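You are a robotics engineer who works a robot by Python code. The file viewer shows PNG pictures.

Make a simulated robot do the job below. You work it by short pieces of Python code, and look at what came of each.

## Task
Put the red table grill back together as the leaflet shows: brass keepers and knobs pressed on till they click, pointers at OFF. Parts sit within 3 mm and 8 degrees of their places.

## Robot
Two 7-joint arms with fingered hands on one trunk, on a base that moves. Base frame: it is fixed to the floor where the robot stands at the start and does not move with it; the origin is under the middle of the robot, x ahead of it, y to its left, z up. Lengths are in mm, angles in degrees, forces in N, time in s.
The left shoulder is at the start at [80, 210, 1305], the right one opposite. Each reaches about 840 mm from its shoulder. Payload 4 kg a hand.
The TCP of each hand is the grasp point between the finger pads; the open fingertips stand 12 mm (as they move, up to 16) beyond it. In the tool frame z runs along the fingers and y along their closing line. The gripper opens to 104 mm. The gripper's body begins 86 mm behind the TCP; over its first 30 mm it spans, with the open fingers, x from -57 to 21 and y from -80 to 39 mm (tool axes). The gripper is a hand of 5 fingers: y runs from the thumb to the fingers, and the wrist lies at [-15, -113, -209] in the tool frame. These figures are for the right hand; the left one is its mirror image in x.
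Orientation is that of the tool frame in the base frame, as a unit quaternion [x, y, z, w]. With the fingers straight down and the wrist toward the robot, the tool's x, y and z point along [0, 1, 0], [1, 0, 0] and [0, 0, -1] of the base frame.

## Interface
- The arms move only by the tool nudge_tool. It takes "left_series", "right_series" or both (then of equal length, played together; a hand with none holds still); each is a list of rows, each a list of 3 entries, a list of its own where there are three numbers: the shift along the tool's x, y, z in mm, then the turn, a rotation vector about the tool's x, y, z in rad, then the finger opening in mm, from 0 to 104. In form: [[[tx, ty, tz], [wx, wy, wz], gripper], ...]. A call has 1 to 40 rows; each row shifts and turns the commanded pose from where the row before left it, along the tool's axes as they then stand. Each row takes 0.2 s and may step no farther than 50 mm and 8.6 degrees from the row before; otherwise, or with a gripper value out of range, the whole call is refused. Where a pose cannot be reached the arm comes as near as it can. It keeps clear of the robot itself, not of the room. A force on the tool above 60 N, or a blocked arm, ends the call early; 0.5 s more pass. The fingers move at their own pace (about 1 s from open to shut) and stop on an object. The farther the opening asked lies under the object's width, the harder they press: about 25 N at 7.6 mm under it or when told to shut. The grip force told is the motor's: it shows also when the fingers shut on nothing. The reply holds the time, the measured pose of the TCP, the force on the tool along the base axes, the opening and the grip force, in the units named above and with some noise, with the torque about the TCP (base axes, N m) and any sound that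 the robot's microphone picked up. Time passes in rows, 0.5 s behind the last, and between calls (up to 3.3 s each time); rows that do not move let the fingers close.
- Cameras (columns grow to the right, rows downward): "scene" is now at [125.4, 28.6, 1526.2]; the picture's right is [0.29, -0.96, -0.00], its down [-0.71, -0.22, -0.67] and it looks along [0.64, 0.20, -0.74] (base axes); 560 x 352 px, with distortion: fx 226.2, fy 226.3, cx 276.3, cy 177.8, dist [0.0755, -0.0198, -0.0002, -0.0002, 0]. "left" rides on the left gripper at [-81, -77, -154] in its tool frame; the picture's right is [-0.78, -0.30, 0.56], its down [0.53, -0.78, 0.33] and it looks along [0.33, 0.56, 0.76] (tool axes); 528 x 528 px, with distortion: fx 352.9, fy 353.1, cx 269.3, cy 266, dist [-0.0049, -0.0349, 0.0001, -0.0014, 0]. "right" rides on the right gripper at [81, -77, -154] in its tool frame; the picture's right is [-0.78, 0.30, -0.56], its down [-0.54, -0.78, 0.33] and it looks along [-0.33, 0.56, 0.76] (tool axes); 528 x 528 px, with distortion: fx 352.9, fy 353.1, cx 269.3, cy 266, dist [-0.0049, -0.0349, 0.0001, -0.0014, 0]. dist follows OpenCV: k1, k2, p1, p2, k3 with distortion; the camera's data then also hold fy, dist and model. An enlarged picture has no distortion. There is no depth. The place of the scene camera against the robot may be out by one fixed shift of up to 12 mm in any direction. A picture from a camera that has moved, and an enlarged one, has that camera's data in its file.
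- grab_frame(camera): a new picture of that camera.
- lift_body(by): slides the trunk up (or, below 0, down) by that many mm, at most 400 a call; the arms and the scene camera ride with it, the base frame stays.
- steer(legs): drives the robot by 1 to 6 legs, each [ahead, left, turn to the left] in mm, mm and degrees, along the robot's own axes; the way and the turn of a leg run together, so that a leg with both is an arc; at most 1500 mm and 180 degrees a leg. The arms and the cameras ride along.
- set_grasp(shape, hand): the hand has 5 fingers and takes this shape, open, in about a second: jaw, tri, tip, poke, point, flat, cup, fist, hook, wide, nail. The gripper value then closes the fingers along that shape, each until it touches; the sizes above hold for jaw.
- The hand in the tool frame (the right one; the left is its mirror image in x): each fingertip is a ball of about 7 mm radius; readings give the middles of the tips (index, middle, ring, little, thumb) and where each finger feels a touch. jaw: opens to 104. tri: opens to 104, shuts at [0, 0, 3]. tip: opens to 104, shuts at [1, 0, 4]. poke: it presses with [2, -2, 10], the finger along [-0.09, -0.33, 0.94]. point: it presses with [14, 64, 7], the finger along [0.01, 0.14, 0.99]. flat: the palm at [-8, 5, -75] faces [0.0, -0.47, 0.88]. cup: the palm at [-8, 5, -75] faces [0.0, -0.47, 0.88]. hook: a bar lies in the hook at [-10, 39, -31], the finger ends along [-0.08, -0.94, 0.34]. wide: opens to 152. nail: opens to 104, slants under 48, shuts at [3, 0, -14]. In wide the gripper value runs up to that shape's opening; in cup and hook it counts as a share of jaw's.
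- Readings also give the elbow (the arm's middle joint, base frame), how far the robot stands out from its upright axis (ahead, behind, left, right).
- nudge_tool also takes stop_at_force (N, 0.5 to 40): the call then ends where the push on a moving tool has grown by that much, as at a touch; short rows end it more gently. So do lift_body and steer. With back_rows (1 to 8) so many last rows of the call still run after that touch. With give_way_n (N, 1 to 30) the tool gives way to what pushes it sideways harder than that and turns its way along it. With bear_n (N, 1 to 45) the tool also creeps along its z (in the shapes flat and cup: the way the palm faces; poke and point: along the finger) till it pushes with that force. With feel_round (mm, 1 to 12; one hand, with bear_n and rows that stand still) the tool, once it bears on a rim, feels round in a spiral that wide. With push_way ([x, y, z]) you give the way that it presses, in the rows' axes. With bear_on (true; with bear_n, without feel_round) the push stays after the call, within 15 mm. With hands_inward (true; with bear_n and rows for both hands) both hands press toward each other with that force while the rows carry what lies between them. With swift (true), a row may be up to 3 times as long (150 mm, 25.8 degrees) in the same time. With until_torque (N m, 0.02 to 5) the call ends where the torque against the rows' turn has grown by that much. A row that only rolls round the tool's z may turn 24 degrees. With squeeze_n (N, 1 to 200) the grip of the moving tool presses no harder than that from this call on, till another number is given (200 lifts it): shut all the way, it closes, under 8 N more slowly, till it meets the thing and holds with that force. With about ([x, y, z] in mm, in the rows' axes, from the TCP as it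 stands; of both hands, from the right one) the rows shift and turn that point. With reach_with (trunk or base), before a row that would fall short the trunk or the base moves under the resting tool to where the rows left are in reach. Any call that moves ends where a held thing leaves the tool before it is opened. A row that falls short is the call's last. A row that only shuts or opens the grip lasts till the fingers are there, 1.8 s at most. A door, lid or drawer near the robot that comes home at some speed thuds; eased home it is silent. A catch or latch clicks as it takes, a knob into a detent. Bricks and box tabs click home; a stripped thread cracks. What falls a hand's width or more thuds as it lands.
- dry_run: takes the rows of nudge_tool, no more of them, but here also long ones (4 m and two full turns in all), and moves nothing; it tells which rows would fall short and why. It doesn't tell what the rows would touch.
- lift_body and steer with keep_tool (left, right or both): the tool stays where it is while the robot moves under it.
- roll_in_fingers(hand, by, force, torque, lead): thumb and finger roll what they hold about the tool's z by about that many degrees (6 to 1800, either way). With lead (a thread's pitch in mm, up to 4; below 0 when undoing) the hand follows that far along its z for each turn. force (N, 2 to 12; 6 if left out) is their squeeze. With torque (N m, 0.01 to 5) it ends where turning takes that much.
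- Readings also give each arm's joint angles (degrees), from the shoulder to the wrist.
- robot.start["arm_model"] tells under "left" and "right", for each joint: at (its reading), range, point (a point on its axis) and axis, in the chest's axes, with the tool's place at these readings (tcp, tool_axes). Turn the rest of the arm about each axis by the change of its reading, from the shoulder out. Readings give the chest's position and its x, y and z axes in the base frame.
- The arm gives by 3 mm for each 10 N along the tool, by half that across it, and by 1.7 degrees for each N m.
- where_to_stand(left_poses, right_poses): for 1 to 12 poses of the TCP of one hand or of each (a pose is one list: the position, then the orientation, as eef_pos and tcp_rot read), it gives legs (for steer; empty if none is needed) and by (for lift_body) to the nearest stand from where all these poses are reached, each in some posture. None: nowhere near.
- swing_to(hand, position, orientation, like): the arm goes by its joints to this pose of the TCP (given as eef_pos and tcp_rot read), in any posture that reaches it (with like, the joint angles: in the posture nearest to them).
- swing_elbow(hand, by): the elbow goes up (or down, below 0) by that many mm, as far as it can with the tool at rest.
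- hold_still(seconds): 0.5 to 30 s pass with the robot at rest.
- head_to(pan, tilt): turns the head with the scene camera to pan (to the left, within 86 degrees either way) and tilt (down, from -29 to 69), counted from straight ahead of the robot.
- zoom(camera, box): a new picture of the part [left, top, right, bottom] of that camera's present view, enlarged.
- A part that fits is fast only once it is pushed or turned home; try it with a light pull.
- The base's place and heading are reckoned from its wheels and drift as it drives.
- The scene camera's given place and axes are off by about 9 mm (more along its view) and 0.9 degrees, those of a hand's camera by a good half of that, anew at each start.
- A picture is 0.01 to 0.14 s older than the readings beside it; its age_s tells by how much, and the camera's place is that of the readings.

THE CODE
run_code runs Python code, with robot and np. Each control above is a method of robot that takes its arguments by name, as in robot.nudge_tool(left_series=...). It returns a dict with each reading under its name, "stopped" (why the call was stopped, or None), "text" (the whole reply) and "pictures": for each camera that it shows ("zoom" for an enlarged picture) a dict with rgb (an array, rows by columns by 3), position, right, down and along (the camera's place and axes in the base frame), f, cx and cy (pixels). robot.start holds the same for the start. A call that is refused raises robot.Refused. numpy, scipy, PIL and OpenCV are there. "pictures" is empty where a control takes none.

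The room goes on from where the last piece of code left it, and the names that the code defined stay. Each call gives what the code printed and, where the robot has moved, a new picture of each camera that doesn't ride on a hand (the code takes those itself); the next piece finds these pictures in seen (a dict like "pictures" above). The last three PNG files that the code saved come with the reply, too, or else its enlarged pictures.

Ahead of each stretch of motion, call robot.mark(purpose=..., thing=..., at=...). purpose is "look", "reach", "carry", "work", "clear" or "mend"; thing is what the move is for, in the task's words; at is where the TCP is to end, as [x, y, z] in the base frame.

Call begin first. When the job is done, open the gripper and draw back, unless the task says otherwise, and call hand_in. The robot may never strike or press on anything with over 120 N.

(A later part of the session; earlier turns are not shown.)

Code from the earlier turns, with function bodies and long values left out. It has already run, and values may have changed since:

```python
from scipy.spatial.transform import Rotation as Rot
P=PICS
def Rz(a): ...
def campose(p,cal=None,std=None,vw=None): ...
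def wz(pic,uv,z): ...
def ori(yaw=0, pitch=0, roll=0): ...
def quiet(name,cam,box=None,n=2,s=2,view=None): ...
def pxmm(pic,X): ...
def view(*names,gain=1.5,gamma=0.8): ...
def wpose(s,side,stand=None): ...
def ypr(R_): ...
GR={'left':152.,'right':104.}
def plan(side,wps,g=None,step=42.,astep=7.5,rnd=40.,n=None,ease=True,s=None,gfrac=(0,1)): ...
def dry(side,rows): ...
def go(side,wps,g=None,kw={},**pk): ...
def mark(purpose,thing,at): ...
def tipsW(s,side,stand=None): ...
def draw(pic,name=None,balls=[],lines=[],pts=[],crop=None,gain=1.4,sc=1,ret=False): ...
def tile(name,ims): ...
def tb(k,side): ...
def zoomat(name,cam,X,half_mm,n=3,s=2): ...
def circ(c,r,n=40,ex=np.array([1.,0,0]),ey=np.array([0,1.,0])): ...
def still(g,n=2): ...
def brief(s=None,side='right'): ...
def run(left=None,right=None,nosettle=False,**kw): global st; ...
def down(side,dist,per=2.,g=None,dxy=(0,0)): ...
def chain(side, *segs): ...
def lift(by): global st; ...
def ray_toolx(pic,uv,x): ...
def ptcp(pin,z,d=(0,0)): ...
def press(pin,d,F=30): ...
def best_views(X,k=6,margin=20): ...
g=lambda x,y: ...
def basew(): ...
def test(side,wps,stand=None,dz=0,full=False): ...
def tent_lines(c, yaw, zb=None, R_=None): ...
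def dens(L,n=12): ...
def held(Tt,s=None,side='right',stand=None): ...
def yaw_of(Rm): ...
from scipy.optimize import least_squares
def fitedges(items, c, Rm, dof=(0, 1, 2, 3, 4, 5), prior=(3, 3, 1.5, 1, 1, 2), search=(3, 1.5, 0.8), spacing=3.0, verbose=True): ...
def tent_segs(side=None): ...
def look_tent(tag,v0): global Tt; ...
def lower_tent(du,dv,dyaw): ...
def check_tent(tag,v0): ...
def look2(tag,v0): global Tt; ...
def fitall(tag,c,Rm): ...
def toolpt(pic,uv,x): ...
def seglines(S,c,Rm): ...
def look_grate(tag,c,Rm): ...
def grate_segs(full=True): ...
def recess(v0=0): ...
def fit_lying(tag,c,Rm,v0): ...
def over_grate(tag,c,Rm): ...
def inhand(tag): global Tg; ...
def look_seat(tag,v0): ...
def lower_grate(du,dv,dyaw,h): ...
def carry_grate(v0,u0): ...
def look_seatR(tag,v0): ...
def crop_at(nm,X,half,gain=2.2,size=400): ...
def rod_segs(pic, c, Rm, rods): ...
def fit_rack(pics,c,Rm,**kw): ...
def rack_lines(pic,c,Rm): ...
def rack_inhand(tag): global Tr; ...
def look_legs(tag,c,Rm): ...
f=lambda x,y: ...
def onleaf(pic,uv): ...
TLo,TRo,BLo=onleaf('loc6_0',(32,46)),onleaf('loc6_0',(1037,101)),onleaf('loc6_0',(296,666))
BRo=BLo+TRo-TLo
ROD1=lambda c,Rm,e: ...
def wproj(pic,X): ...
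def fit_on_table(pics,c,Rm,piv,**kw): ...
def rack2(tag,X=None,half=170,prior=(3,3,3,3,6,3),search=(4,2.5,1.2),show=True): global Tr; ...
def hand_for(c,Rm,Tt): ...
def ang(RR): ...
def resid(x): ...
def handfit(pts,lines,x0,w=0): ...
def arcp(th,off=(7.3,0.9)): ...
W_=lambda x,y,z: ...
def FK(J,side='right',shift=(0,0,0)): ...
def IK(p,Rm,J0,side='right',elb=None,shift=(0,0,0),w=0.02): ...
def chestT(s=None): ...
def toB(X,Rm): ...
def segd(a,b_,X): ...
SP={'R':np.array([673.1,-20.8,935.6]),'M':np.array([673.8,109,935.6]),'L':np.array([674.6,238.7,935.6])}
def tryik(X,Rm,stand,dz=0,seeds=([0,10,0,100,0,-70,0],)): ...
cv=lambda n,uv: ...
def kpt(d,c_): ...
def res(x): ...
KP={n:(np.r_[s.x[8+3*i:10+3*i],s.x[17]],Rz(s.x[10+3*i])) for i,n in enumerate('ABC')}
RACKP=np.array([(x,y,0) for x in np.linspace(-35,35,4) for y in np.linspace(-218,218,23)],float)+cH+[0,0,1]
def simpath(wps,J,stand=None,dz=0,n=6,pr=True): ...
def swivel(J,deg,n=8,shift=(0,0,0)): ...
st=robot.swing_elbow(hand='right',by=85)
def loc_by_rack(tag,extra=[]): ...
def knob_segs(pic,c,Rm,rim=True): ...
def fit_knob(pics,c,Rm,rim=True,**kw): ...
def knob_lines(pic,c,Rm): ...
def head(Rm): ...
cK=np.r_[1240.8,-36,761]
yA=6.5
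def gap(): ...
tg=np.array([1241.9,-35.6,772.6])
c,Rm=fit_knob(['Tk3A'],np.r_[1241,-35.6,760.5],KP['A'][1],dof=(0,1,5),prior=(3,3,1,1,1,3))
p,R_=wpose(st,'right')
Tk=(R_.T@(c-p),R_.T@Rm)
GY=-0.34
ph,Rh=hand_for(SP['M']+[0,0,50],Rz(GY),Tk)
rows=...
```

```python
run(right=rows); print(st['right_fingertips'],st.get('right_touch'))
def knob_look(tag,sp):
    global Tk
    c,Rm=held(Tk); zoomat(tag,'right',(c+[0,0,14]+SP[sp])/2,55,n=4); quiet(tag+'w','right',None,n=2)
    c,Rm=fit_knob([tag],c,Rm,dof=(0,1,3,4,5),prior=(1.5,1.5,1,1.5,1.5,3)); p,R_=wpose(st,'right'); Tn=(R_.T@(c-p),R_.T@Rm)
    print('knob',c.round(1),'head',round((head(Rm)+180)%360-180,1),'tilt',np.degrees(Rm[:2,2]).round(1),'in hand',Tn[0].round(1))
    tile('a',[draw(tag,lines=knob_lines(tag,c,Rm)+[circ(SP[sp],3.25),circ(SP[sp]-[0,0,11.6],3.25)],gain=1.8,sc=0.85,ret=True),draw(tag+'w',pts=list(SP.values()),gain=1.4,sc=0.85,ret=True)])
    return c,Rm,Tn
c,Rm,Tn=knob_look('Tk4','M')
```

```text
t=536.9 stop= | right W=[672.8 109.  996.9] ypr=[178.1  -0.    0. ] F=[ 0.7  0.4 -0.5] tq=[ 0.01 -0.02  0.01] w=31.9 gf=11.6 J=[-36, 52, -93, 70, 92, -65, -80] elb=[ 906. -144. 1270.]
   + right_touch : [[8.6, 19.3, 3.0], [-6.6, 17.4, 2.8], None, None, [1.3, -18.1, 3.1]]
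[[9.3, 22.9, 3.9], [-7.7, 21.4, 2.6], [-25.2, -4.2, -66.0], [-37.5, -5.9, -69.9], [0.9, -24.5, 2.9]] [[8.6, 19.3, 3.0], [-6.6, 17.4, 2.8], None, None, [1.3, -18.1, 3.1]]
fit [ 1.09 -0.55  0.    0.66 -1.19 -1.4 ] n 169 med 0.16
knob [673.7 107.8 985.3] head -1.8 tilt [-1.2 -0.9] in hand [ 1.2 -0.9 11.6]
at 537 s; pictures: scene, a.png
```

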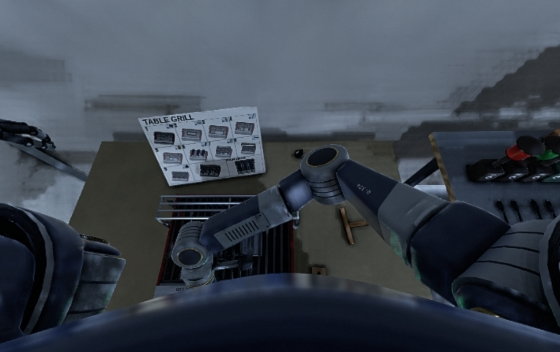

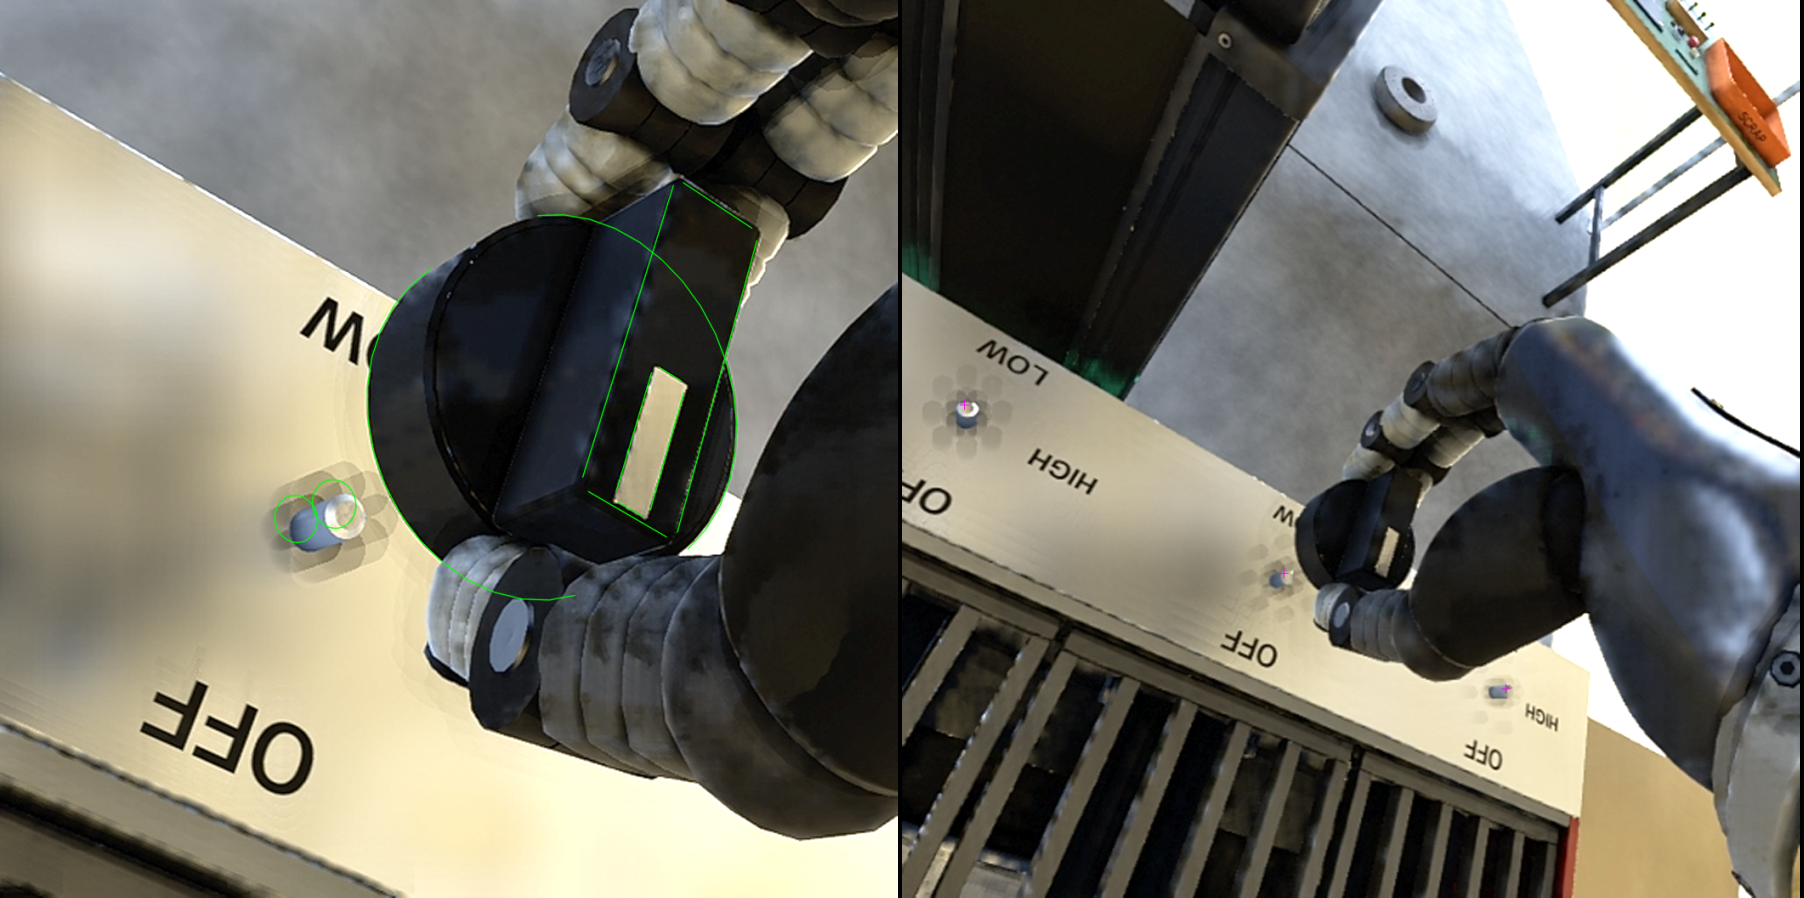

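```python
Tk=Tn
for s_ in 'RML': zoomat('Tk4'+s_,'right',SP[s_]-[0,0,5],14,n=4)
SPC=SP['M'].copy(); SPO={k:SP[k]-SPC for k in SP}
def sp_segs(pic,c,Rm,key,r=3.4,h=11.6):
    o=SPO[key]; cam=Rm.T@(campose(P[pic])[0]-c)-o; a0=np.arctan2(cam[1],cam[0]); S=[]
    for sg in (-1,1):
        e=np.array([np.cos(a0+sg*np.pi/2),np.sin(a0+sg*np.pi/2),0])*r; S.append((o+e-[0,0,2],o+e-[0,0,h-0.5]))
    q_=[o+[r*np.cos(a0+a),r*np.sin(a0+a),-h] for a in np.radians(np.arange(-80,81,20))]; S+=list(zip(q_[:-1],q_[1:]))
    q_=[o+[r*np.cos(a0+a),r*np.sin(a0+a),-1.0] for a in np.radians(np.arange(-80,81,20))]; S+=list(zip(q_[:-1],q_[1:]))
    return S
tile('a',[draw('Tk4'+s_,lines=seglines(sp_segs('Tk4'+s_,SPC+[2,0,0],np.eye(3),s_),SPC+[2,0,0],np.eye(3)),sc=0.6,ret=True,gain=1.1) for s_ in 'RML'])
print(wz('Tk4w',((1408-902)/0.85,100/0.85),20))
```

```text
[-1482.18   285.09    20.  ]
at 537 s; pictures: a.png
```

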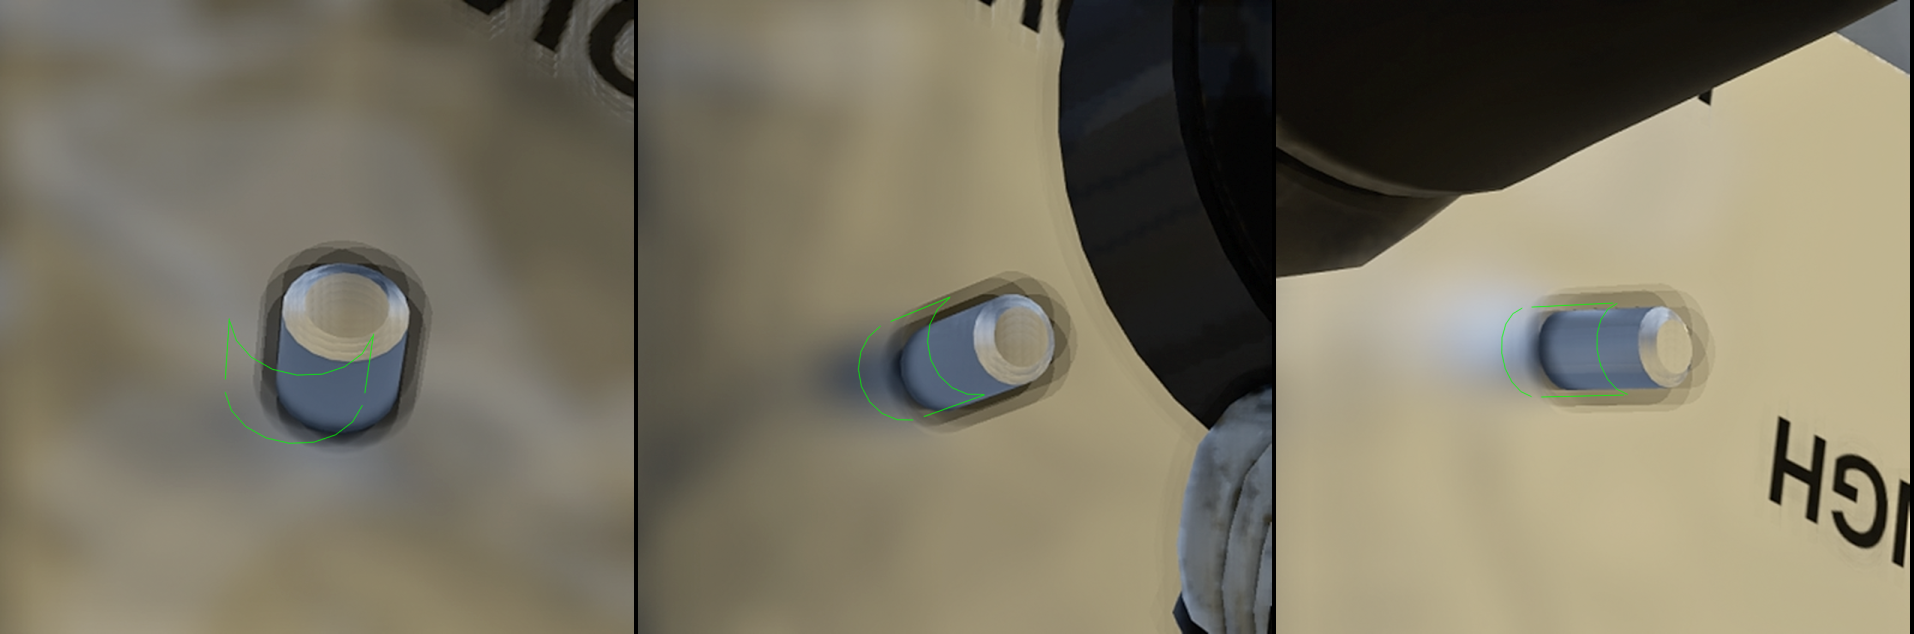

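```python
tops={'R':(347.5/0.6,305.5/0.6),'M':((1022-638)/0.6,336/0.6),'L':((1674-1276)/0.6,346/0.6)}
def rowfit(tag,tops,zp=2.):
    f=lambda x:np.r_[np.concatenate([(wproj(tag+k,x[:3]+Rz(x[3])@np.array([0,130*{'R':-1,'M':0,'L':1}[k],0.]))[0]-uv)/pxmm(tag+k,SP[k])/0.2 for k,uv in tops.items()]),(x[2]-935.6)/zp]
    s=least_squares(f,np.r_[SPC,GY]); print(s.x.round(2),(s.fun*0.2).round(2)); return s.x
xr=rowfit('Tk4',tops)
for k,uv in tops.items(): print(k,wz('Tk4'+k,uv,935.6).round(2))
# knob depth from its apparent size
c,Rm=held(Tk); c2,Rm2=fit_knob(['Tk4'],c,Rm,prior=(1.5,1.5,2,1.5,1.5,3)); print(c,c2)
```

```text
[674.92 110.99 937.24  -0.33] [ 0.02 -0.02 -0.01  0.05 -0.01 -0.03  0.16]
R [673.56 -19.31 935.6 ]
M [674.24 111.65 935.6 ]
L [675.06 242.63 935.6 ]
fit [ 0.04 -0.    0.02 -0.02 -0.05 -0.06] n 167 med 0.15
[673.67 107.82 985.28] [673.71 107.82 985.29]
at 537 s; pictures: none, as the robot has not moved
```

```python
SPm=np.array([674.6,111.3,936.4]); SPoff=SPm-SP['M']
c,Rm=held(Tk); p,R_=wpose(st,'right')
Rdes=Rz(GY)@Rot.from_rotvec(0.5*Rot.from_matrix(Rz(-head(Rm))@Rm).as_rotvec()).as_matrix()
ph,Rh=hand_for(SPm+[0,0,5],Rdes,Tk); print(ph,ypr(Rh))
go('right',[(ph+[0,0,18],Rh),(ph,Rh)],step=14,rnd=8)
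c,Rm=held(Tk); d=SPm-c; print('left to go',d.round(2))
run(right=down('right',16,per=2,dxy=0.7*d[:2]),stop_at_force=4,squeeze_n=20)
c,Rm=held(Tk); print('knob bottom vs spindle top',(c-SPm).round(1),st.get('heard'),st['right_fingertips'])
zoomat('Tk5','right',c+[0,0,8],45,n=4); draw('Tk5','a',lines=knob_lines('Tk5',c,Rm),gain=1.6,sc=0.8)
```

```text
[673.82 112.6  953.  ] [179.52   0.58   0.49]
t=538.2 stop= | right W=[672.6 111.7 951.9] ypr=[179.3   0.4   0.7] F=[-0.2 -0.4 -0.2] tq=[-0.01 -0.01 -0.01] w=30.5 gf=11.8 J=[-40, 48, -90, 59, 93, -64, -89] elb=[ 887. -140. 1253.]
   + right_touch : [[8.0, 18.2, 4.9], [-6.1, 18.6, 4.0], None, None, [-0.5, -18.7, 2.6]]
left to go [ 1.17  0.91 -3.86]
t=540.6 stop=stopped in row 8 (right hand): the force on the tool changed by as much as was asked; the commanded pose now lies on the row's line, as far along as t | right W=[674.5 112.9 938.4] ypr=[179.4   0.5   0.6] F=[-2.9 -1.9  1.8] tq=[ 0.01 -0.    0.01] w=28.5 gf=19.9 J=[-42, 48, -91, 56, 94, -63, -92] elb=[ 878. -136. 1253.]
   + right_touch : [[7.5, 18.9, 4.2], [-6.7, 17.6, 4.7], None, None, [1.1, -18.7, 3.2]]
knob bottom vs spindle top [ 0.7  0.2 -9.5] None [[9.9, 22.3, 4.7], [-10.1, 21.6, 4.4], [-25.2, -4.2, -66.0], [-37.5, -5.9, -69.9], [1.4, -23.6, 3.0]]
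at 541 s; pictures: scene, a.png
```

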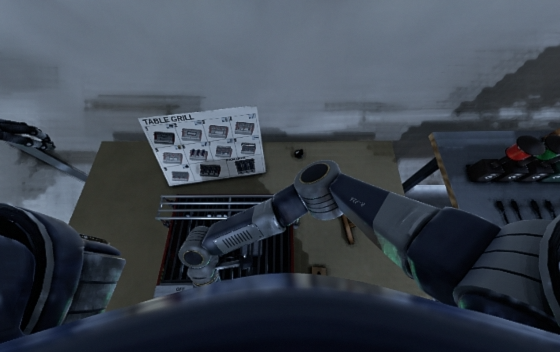

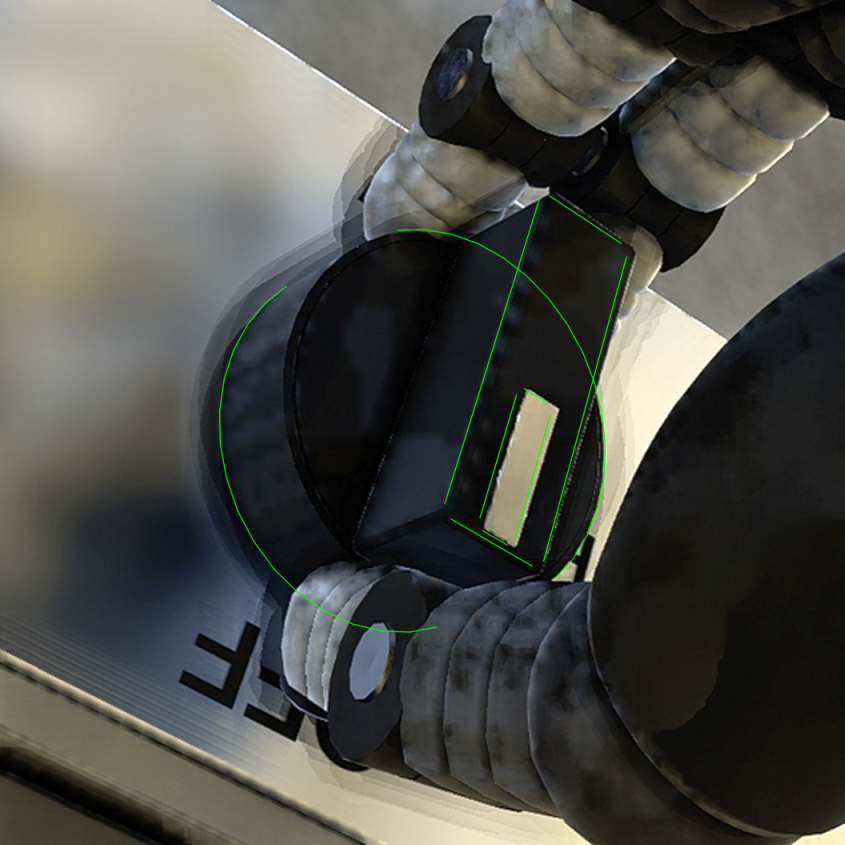

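```python
mark('work','knob',SPm+[0,0,0])
run(right=down('right',12,per=2,dxy=(-0.5,-0.35)),stop_at_force=27,squeeze_n=25)
c,Rm=held(Tk); print('hand-based knob bottom vs spindle top',(c-SPm).round(1),st.get('heard'),st['right_fingertips'],st['stopped'])
zoomat('Tk6','right',c+[0,0,8],45,n=4); c2,Rm2=fit_knob(['Tk6'],c,Rm,dof=(0,1,2,5),prior=(0.5,0.5,3,1,1,3)); print((c2-SPm).round(1),head(Rm2)); draw('Tk6','a',lines=knob_lines('Tk6',c2,Rm2),gain=1.6,sc=0.8)
```

```text
t=542.2 stop= | right W=[674.1 112.  936.2] ypr=[179.5   0.4   0.9] F=[ 1.4 -6.  26.3] tq=[-0.04 -0.35  0.06] w=27.9 gf=25.1 J=[-43, 48, -90, 55, 95, -63, -92] elb=[ 880. -132. 1251.]
   + right_touch : [[8.6, 19.9, 4.0], [-7.2, 17.9, 7.0], None, None, [2.2, -22.2, 8.0]]
   + heard : snap
hand-based knob bottom vs spindle top [  0.3  -0.7 -11.8] snap [[9.6, 23.0, 4.2], [-8.7, 20.6, 3.4], [-25.2, -4.2, -66.0], [-37.5, -5.9, -69.9], [1.8, -22.9, 3.2]] None
fit [-0.1  -1.31  1.57  0.    0.   -0.87] n 149 med 0.17
[  0.2  -2.  -10.2] 358.8342927660178
at 542 s; pictures: scene, a.png
```

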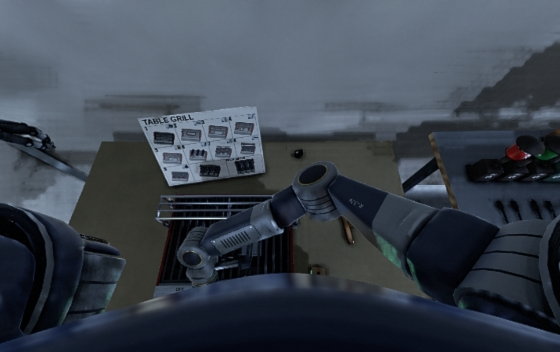

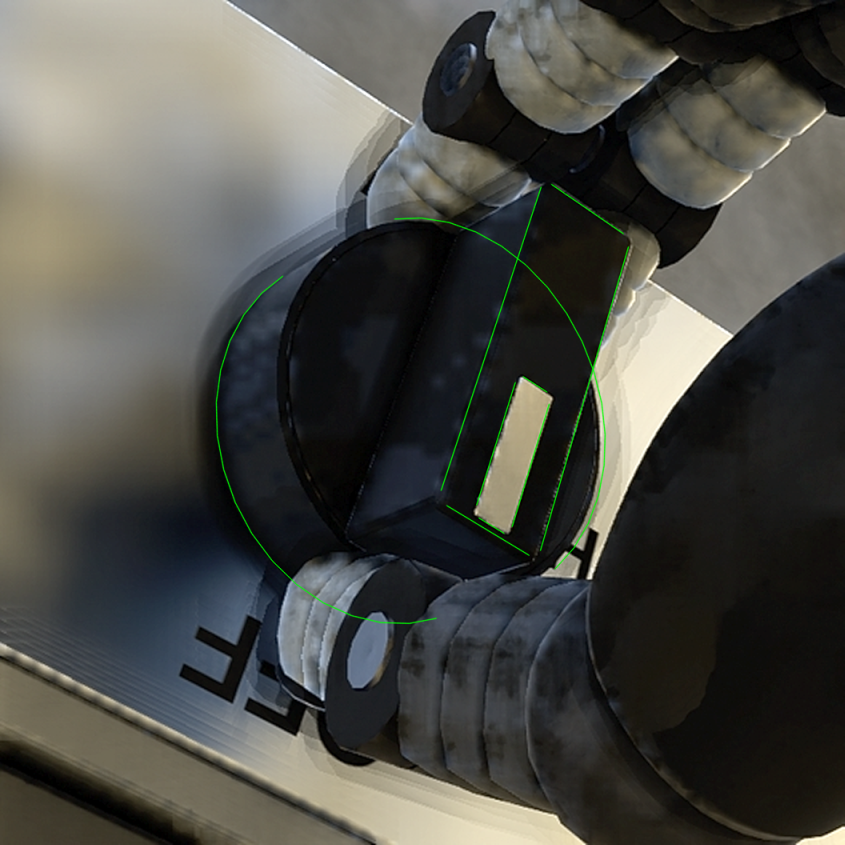

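```python
up=lambda d,n,g=None:[[[0,0,-d/n],[0,0,0],GR['right'] if g is None else g]]*n
run(right=up(7,2),squeeze_n=15)
run(right=up(4,4),stop_at_force=5)
print(st['stopped'],st.get('heard'))
```

```text
t=543.0 stop= | right W=[674.1 112.3 936.4] ypr=[179.6   0.5   0.9] F=[-0.6 -4.2  9.3] tq=[-0.04 -0.06 -0.03] w=28.4 gf=16.0 J=[-43, 47, -90, 55, 94, -63, -92] elb=[ 878. -136. 1253.]
   + right_touch : [[8.5, 20.0, 4.8], [-5.7, 17.6, 6.5], None, None, [2.7, -20.0, 4.8]]
t=544.0 stop= | right W=[674.  111.8 938.8] ypr=[179.3   0.5   0.8] F=[-1.9 -1.1 -1.9] tq=[-0.    0.03 -0.03] w=28.7 gf=14.8 J=[-42, 47, -90, 56, 94, -63, -92] elb=[ 879. -136. 1249.]
   + right_touch : [[7.8, 18.6, 3.9], [-6.1, 18.5, 4.3], None, None, [2.0, -18.5, 4.0]]
None None
at 544 s; pictures: scene
```

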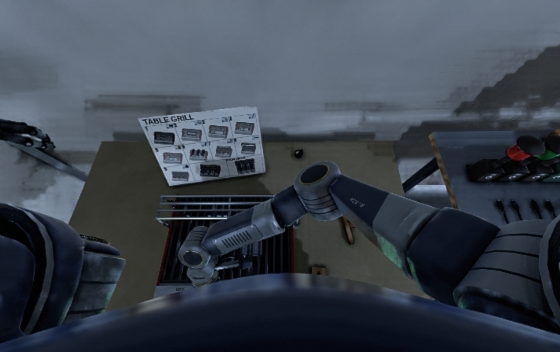

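```python
run(right=up(2,2))
c,Rm=held(Tk); zoomat('Tk7','right',c+[0,0,8],45,n=4); c2,Rm2=fit_knob(['Tk7'],np.r_[SPm[:2]+[0,-1],926.],Rm2,dof=(2,5),prior=(0.5,0.5,3,1,1,3)); print((c2-SPm).round(1),head(Rm2)); draw('Tk7','a',lines=knob_lines('Tk7',c2,Rm2),gain=1.6,sc=0.8)
```

```text
t=544.6 stop= | right W=[674.2 111.7 939. ] ypr=[179.3   0.6   0.8] F=[-2.7 -0.2 -4.2] tq=[ 0.    0.04 -0.09] w=28.9 gf=15.3 J=[-42, 47, -90, 56, 94, -63, -92] elb=[ 879. -136. 1249.]
   + right_touch : [[8.2, 19.7, 4.2], [-6.0, 16.7, 4.9], None, None, [2.3, -19.6, 2.5]]
fit [ 0.    0.   -0.11  0.    0.   -0.19] n 131 med 0.16
[  0.   -1.  -10.5] 358.64846312091913
at 545 s; pictures: scene, a.png
```

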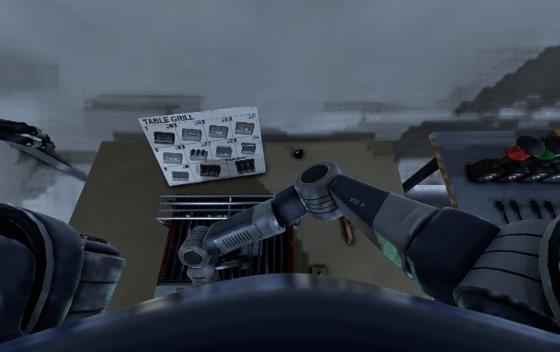

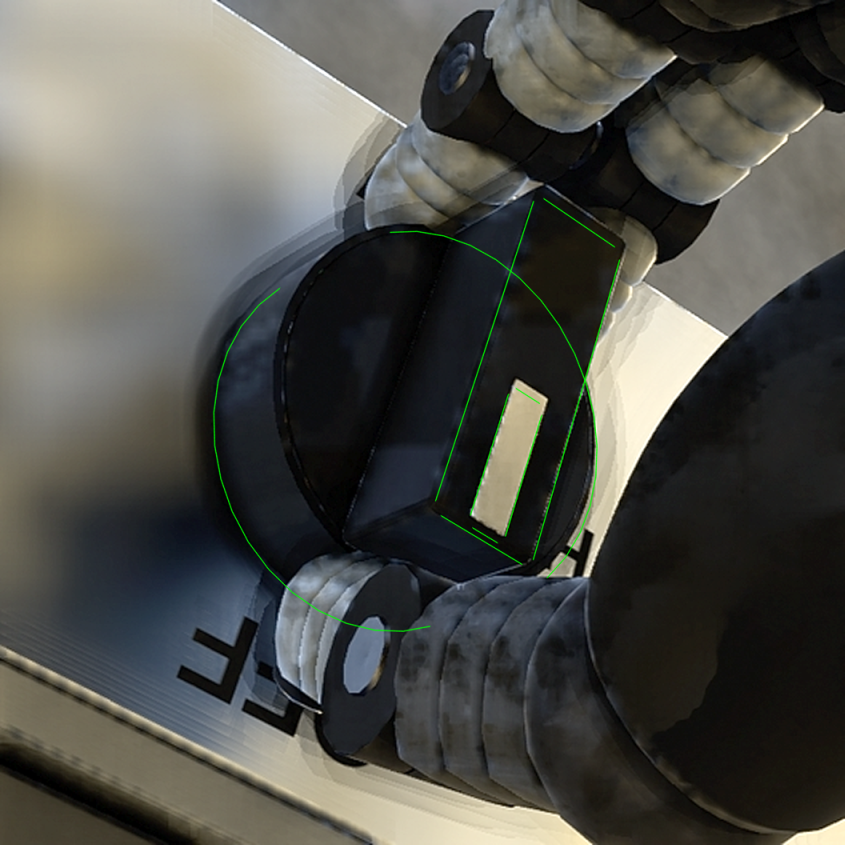

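```python
print(TLo,TRo,BLo,BRo)
zoomat('Tl0','scene',np.array([1200,230,900.]),230,n=4)
now={'BR':(1157,12,765),'BL':(1098,425,764),'TL':(1251,450,1025),'TR':(1310,33,1025)}
draw('Tl0','a',lines=[list(now.values())+[now['BR']]],gain=1.3); quiet('Tl0l','left',None,n=2); view('Tl0l'); brief(st,'left'); print(st['left_fingertips'])
```

```text
[1219.72  441.47 1024.69] [1180.6    23.15 1025.02] [1070.29  454.64  764.39] [1031.17   36.31  764.72]
t=544.6 stop= | left W=[ 981.6  538.5 1203.8] ypr=[-49.9  -0.    0. ] F=[ 0.1 -0.2  0.1] tq=[0.01 0.02 0.02] w=104.5 gf=0.1 J=[82, 67, -42, 48, 78, -108, -90] elb=[ 725.  422. 1326.]
[[-5.4, 59.0, 2.6], [10.6, 58.9, 4.8], [27.5, 59.4, 1.2], [43.4, 55.6, -18.5], [0.2, -58.8, 1.9]]
at 545 s; pictures: a.png, Tl0l.png
```

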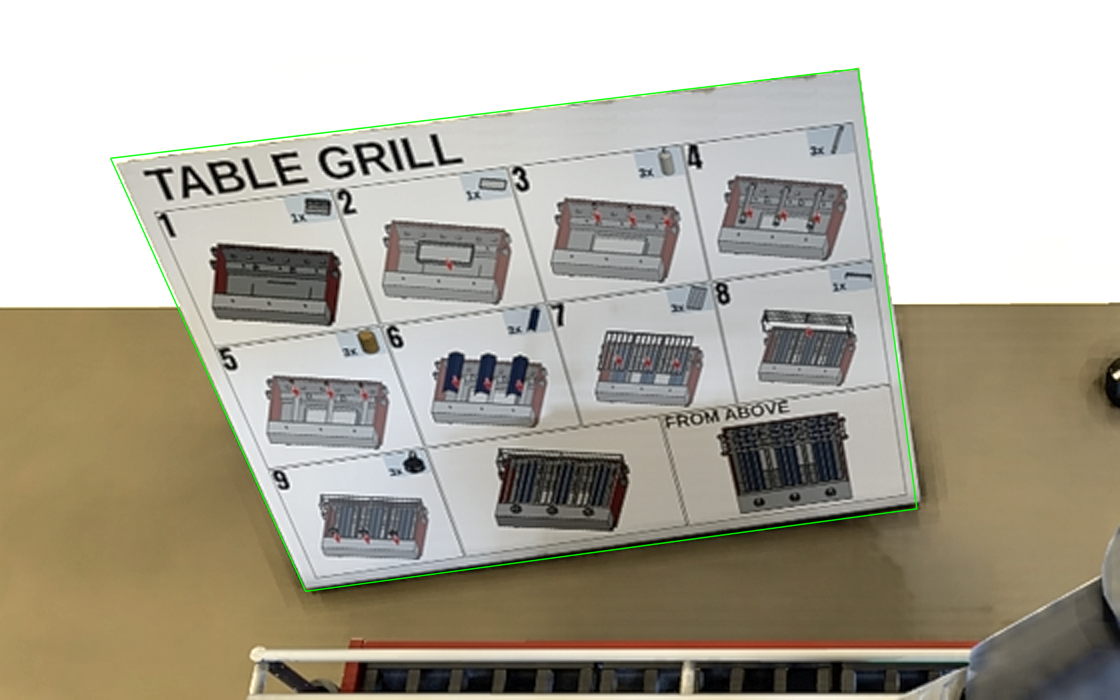

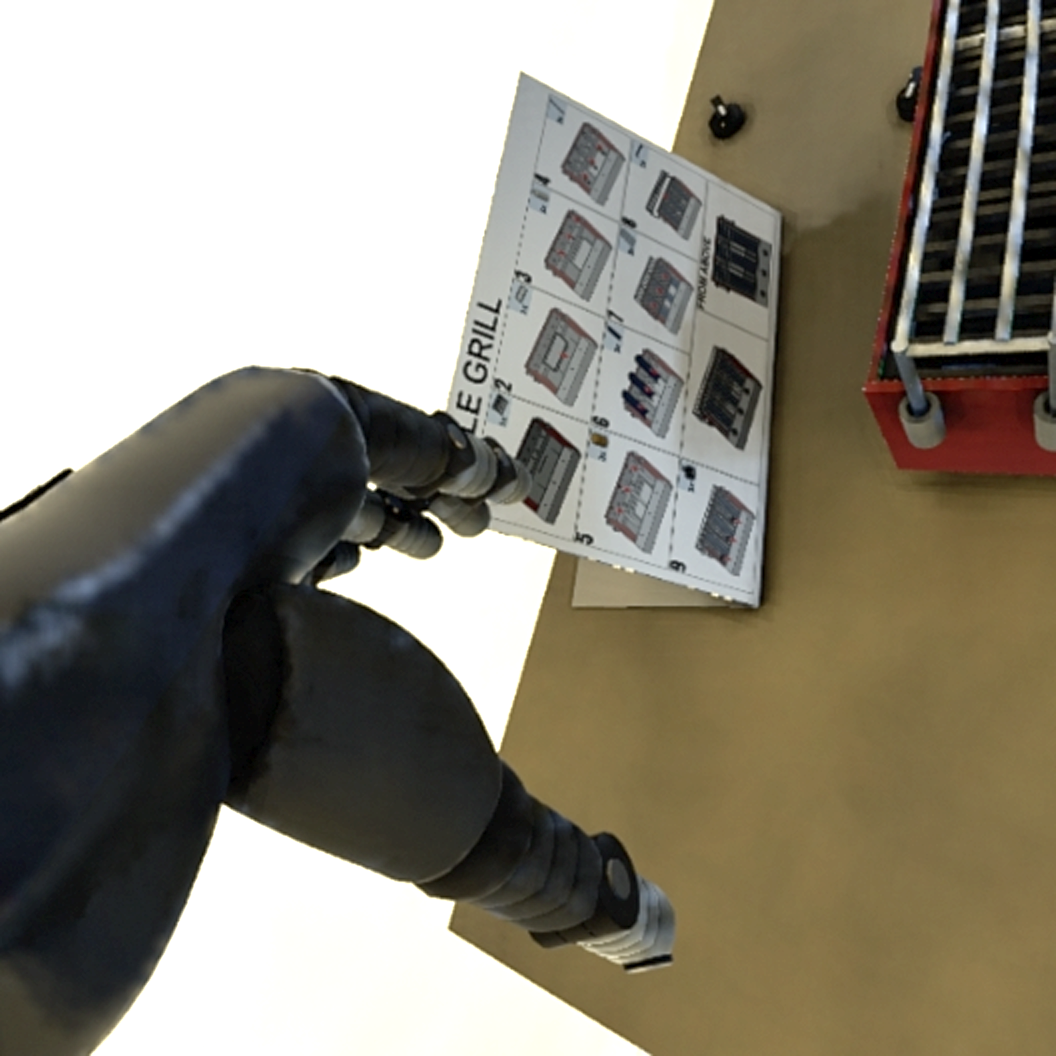

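```python
TRn,TLn=np.array(now['TR'],float),np.array(now['TL'],float); sP=0.37
Ptop=TRn+sP*(TLn-TRn); yL=8.05; RL_=ori(yL,-18,0); dn=Rz(yL)@np.array([-0.5,0,-0.866]); nrmL=Rz(yL)@np.array([-0.866,0,0.5])
Ppin=Ptop+15*dn-1.5*nrmL-3.5*RL_[:,2]; print(Ppin)
p,R_=wpose(st,'right'); cB_=np.r_[1254,-141,760.5]; yB=-33
rr=chain('right',('still',58,1),([(p+[0,0,48],R_),(np.array([860,10,1050.]),ori(122)),(np.array([1100,-125,1050.]),ori(35)),(cB_+[-10,0,235],ori(-24)),(cB_+[0,0,196],ori(yB))],dict(step=40,astep=8.0,rnd=25)))
ll=plan('left',[(np.array([1150,330,1140.]),ori(-10,-8,0)),(Ppin-50*RL_[:,2],RL_)],g=50,n=len(rr))
print(len(rr),robot.dry_run(left_series=ll,right_series=rr)['text'].split('\n')[0])
pl,Rl=wpose(st,'left'); Pend=TRo+sP*(TLo-TRo)+(Ppin-Ptop)
print(test('left',[(np.array([1150,330,1140.]),ori(-10,-8,0)),(Ppin-50*RL_[:,2],RL_),(Ppin,RL_),(Pend,ori(-5.35,-18,0))]))
```

```text
[1283.1   186.57 1014.59]
31 every row is in reach
every row is in reach
at 545 s; pictures: scene
```

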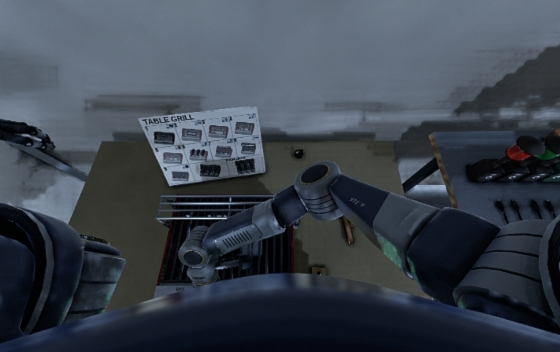

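```python
ll=still(GR['left'],8)+plan('left',[(np.array([1150,330,1140.]),ori(-10,-8,0)),(Ppin-50*RL_[:,2],RL_)],g=50,n=len(rr)-8)
t=robot.dry_run(left_series=ll,right_series=rr)['text'].split('\n')[0]; print(t)
assert t.startswith('every row')
mark('reach','knob',cB_+[0,0,12])
run(left=ll,right=rr,squeeze_n=12); print(st['left_fingertips'])
zoomat('Tl1','scene',np.array([1200,230,900.]),230,n=4); quiet('Tl1l','left',None,n=3)
draw('Tl1','a',lines=[list(now.values())+[now['BR']]],gain=1.3); draw('Tl1l','b',lines=[np.linspace(TRn,TLn,20)],pts=[Ppin],balls=tb('Tl1l','left'),gain=1.2)
```

```text
every row is in reach
t=553.9 stop= | left W=[1298.3  188.8 1062.1] ypr=[  8.  -18.   -0.1] F=[ 1.  -0.2 -0.2] tq=[ 0.01  0.01 -0.02] w=50.9 gf=0.1 J=[16, 64, -48, 29, 38, -66, 14] elb=[ 948.  244. 1311.]
t=553.9 stop= | right W=[1256.1 -138.   955.7] ypr=[-32.9  -0.    0.2] F=[ 0.1 -0.3 -0.8] tq=[-0.02 -0.03  0.  ] w=58.5 gf=0.1 J=[-5, 49, -60, 35, 5, -62, 85] elb=[ 926. -266. 1255.]
[[-5.9, 31.5, 4.1], [10.9, 32.6, 4.1], [26.2, 32.3, -0.9], [43.4, 35.3, -12.1], [0.1, -33.0, 3.3]]
at 554 s; pictures: scene, a.png, b.png
```

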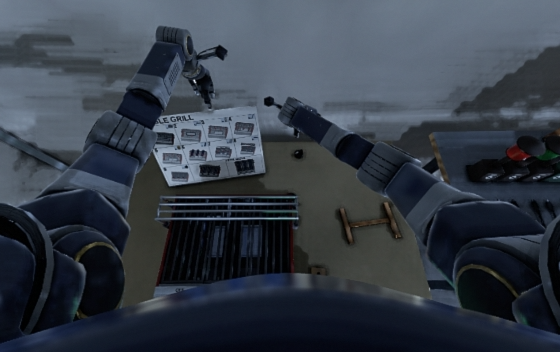

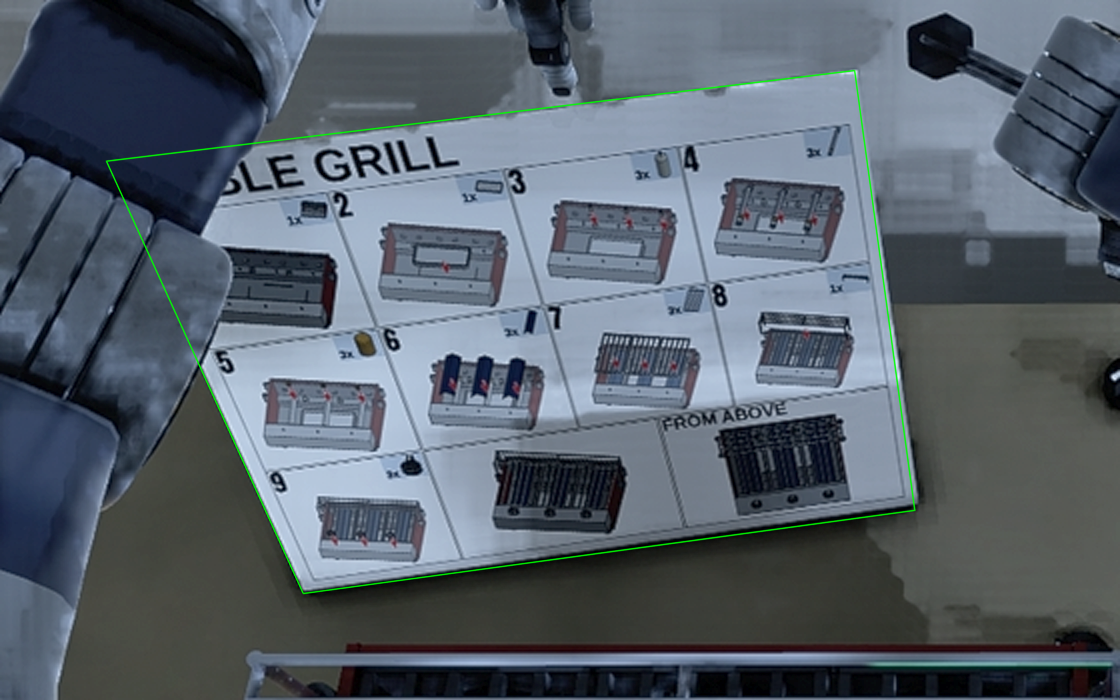

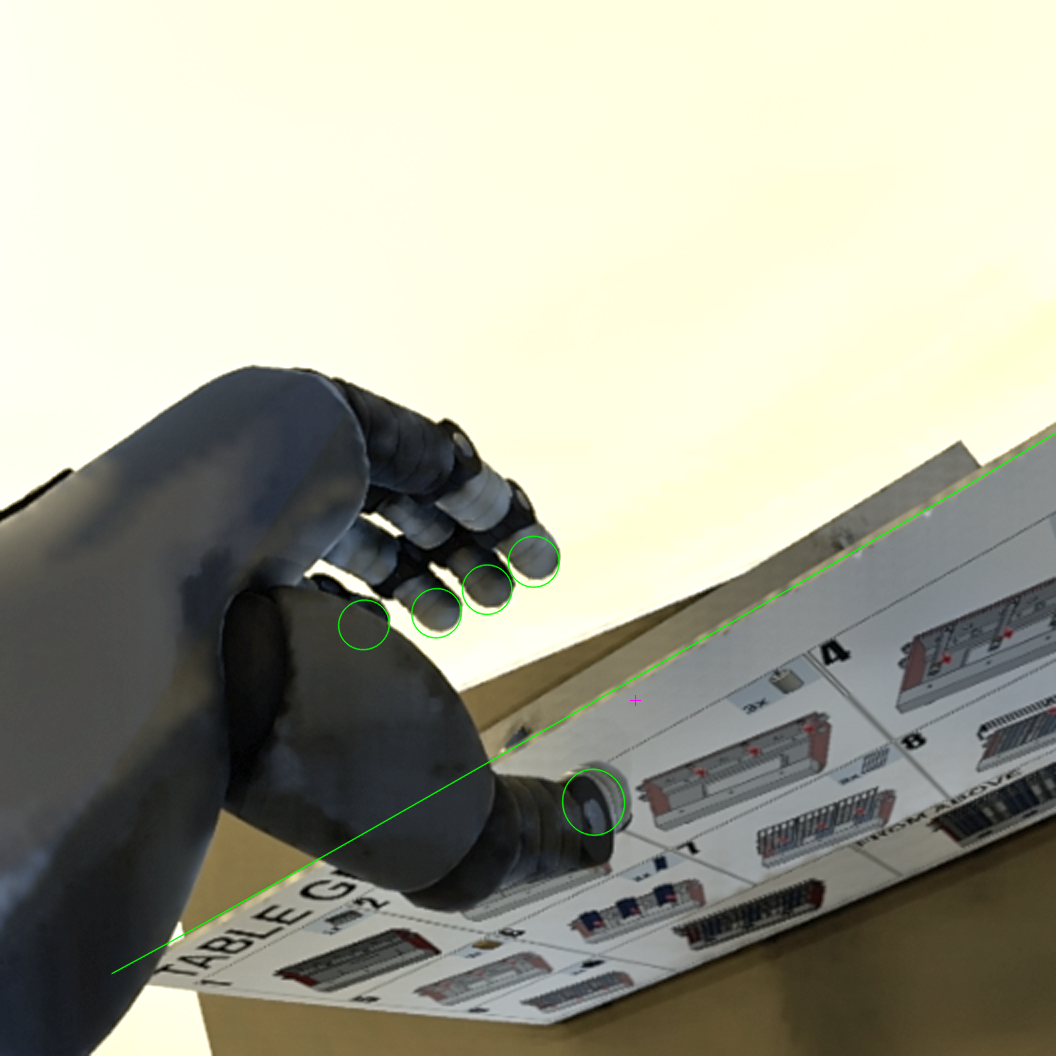

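```python
Ppin=Ptop+13.5*dn-2*nrmL-3.5*RL_[:,2]
mark('mend','leaflet stand',Pend)
run(left=plan('left',[(Ppin,RL_)],g=30,step=18),stop_at_force=4)
run(left=still(0,3),squeeze_n=12); print(st['left_fingertips'],st.get('left_touch'))
pl,Rl=wpose(st,'left'); dY=-13.4; Pend=TRo+sP*(TLo-TRo)+Rz(dY)@(pl-Ptop); Pend[2]=pl[2]
if st.get('left_touch'):
    f=0.65; run(left=plan('left',[(pl+f*(Pend-pl),Rz(f*dY)@Rl)],step=9,astep=2),stop_at_force=10)
zoomat('Tl2','scene',np.array([1170,230,900.]),230,n=4); quiet('Tl2l','left',None,n=3)
draw('Tl2','a',lines=[[BRo,BLo,TLo,TRo,BRo]],gain=1.3); view('Tl2l',gain=1.2)
```

```text
t=556.3 stop= | left W=[1283.8  186.6 1016.8] ypr=[  8.2 -18.    0.3] F=[ 0.  -0.2  0.2] tq=[ 0.04 -0.    0.03] w=31.5 gf=0.1 J=[16, 60, -49, 28, 36, -61, 15] elb=[ 935.  237. 1290.]
t=558.3 stop= | left W=[1283.5  187.  1016.5] ypr=[  7.9 -18.    0.3] F=[0.1 0.1 0.1] tq=[ 0.01  0.05 -0.17] w=0.0 gf=12.4 J=[16, 60, -49, 28, 36, -61, 14] elb=[ 935.  237. 1290.]
   + left_touch : [[-6.3, -1.4, 2.7], [10.8, -1.3, 2.8], [28.3, -1.1, -0.9], [43.4, 0.9, -8.6], [-0.5, -4.6, 4.5]]
[[-6.3, 3.9, 3.6], [10.7, 5.1, 4.0], [27.7, 4.3, 1.7], [42.4, 4.2, -12.0], [0.2, -9.1, 1.7]] [[-6.3, -1.4, 2.7], [10.8, -1.3, 2.8], [28.3, -1.1, -0.9], [43.4, 0.9, -8.6], [-0.5, -4.6, 4.5]]
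t=561.2 stop= | left W=[1224.5  179.7 1015. ] ypr=[ -0.3 -17.9   0.3] F=[ 1.2 -1.   0.5] tq=[-0.02  0.02  0.05] w=0.0 gf=12.0 J=[29, 49, -55, 54, 34, -69, 12] elb=[ 882.  273. 1249.]
   + left_touch : [[-7.1, 0.4, 3.5], [10.2, -0.8, 3.5], [27.2, -2.0, -0.6], None, [0.2, -4.3, 2.6]]
at 561 s; pictures: scene, a.png, Tl2l.png
```

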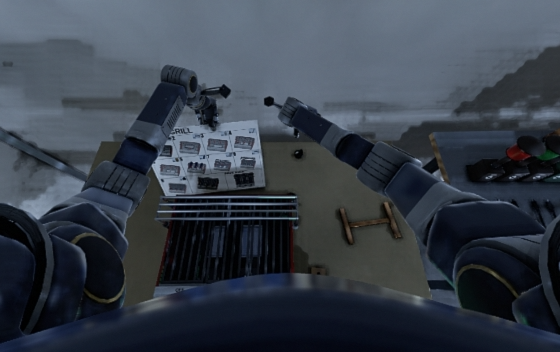

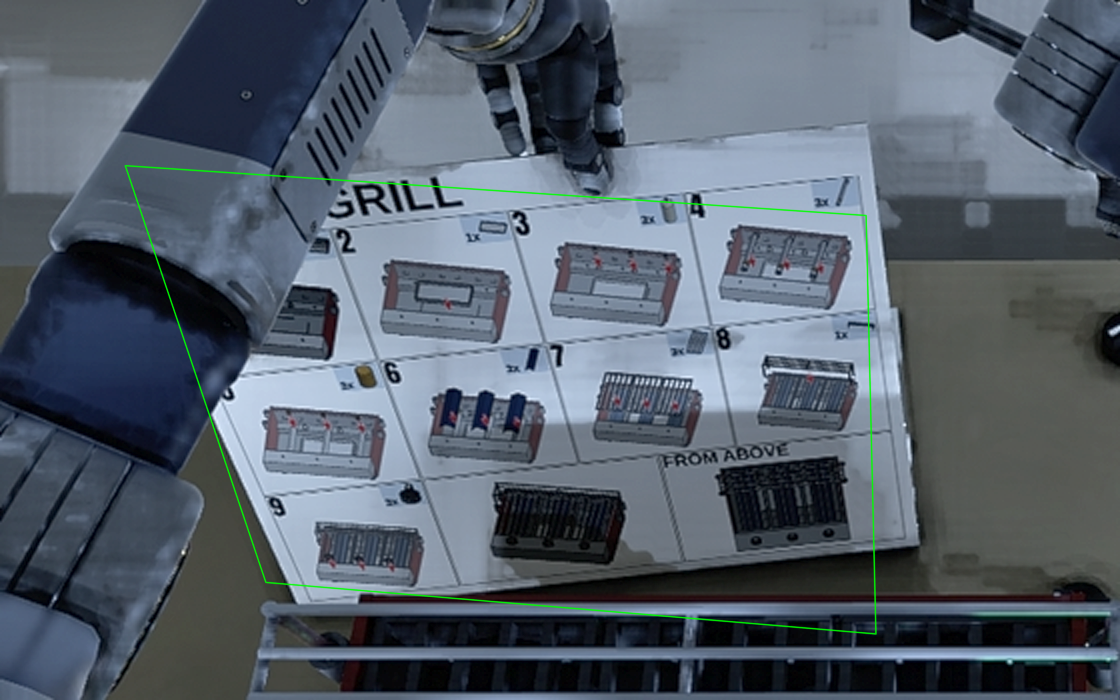

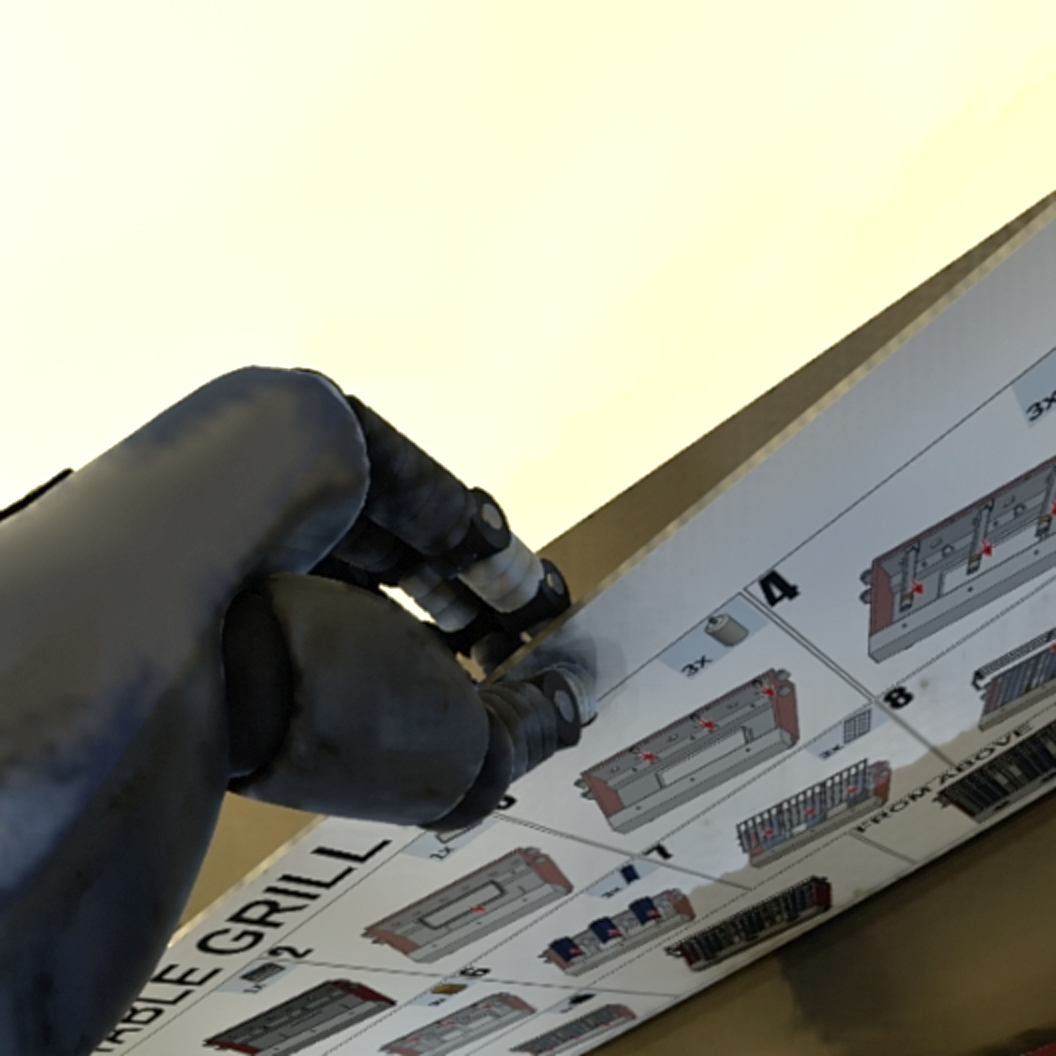

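```python
LFo={'BR':BRo,'BL':BLo,'TL':TLo,'TR':TRo}; Co=(BRo+BLo+TLo+TRo)/4
def leaf(pic,pts):
    f=lambda x:np.concatenate([wproj(pic,Co+np.r_[x[:2],0]+Rz(x[2])@(LFo[k]-Co))[0]-uv for k,uv in pts.items()])
    s=least_squares(f,[20,0,10]); print('offset u,v,yaw',s.x.round(1),s.fun.round(1),{k:(Co+np.r_[s.x[:2],0]+Rz(s.x[2])@(X-Co)).round().tolist() for k,X in LFo.items()}); return s.x
xl=leaf('Tl2',{'TR':(867,124),'BR':(918,547),'BL':(300,603)})
```

```text
offset u,v,yaw [ 23.2 -12.7  10.6] [ 0.8 -0.2 -0.4 -0.2 -0.6  0.3] {'BR': [1093.0, 10.0, 765.0], 'BL': [1055.0, 428.0, 764.0], 'TL': [1204.0, 443.0, 1025.0], 'TR': [1243.0, 24.0, 1025.0]}
at 561 s; pictures: none, as the robot has not moved
```

```python
pl,Rl=wpose(st,'left')
run(left=still(0,1)+plan('left',[(pl+[-20,-4,1],Rz(-17)@Rl)],step=9,astep=2.2),squeeze_n=25,stop_at_force=10)
print(st['left_fingertips'])
zoomat('Tl3','scene',np.array([1170,230,900.]),230,n=4)
draw('Tl3','a',lines=[[BRo,BLo,TLo,TRo,BRo]],gain=1.3)
```

```text
t=564.4 stop= | left W=[1203.2  176.3 1016.5] ypr=[-17.3 -18.   -0.1] F=[ 0.4 -0.5 -0.2] tq=[-0.08 -0.01  0.07] w=0.0 gf=24.5 J=[33, 47, -56, 58, 39, -70, -6] elb=[ 869.  280. 1242.]
   + left_touch : [[-7.1, 1.5, 3.2], [9.5, -1.4, 2.5], [26.4, -5.6, -0.6], None, [-1.0, -3.3, 3.1]]
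[[-5.8, 6.0, 5.0], [11.3, 2.1, 3.5], [27.1, 0.3, 0.4], [41.7, 2.4, -12.8], [-2.1, -6.8, 2.0]]
at 564 s; pictures: scene, a.png
```

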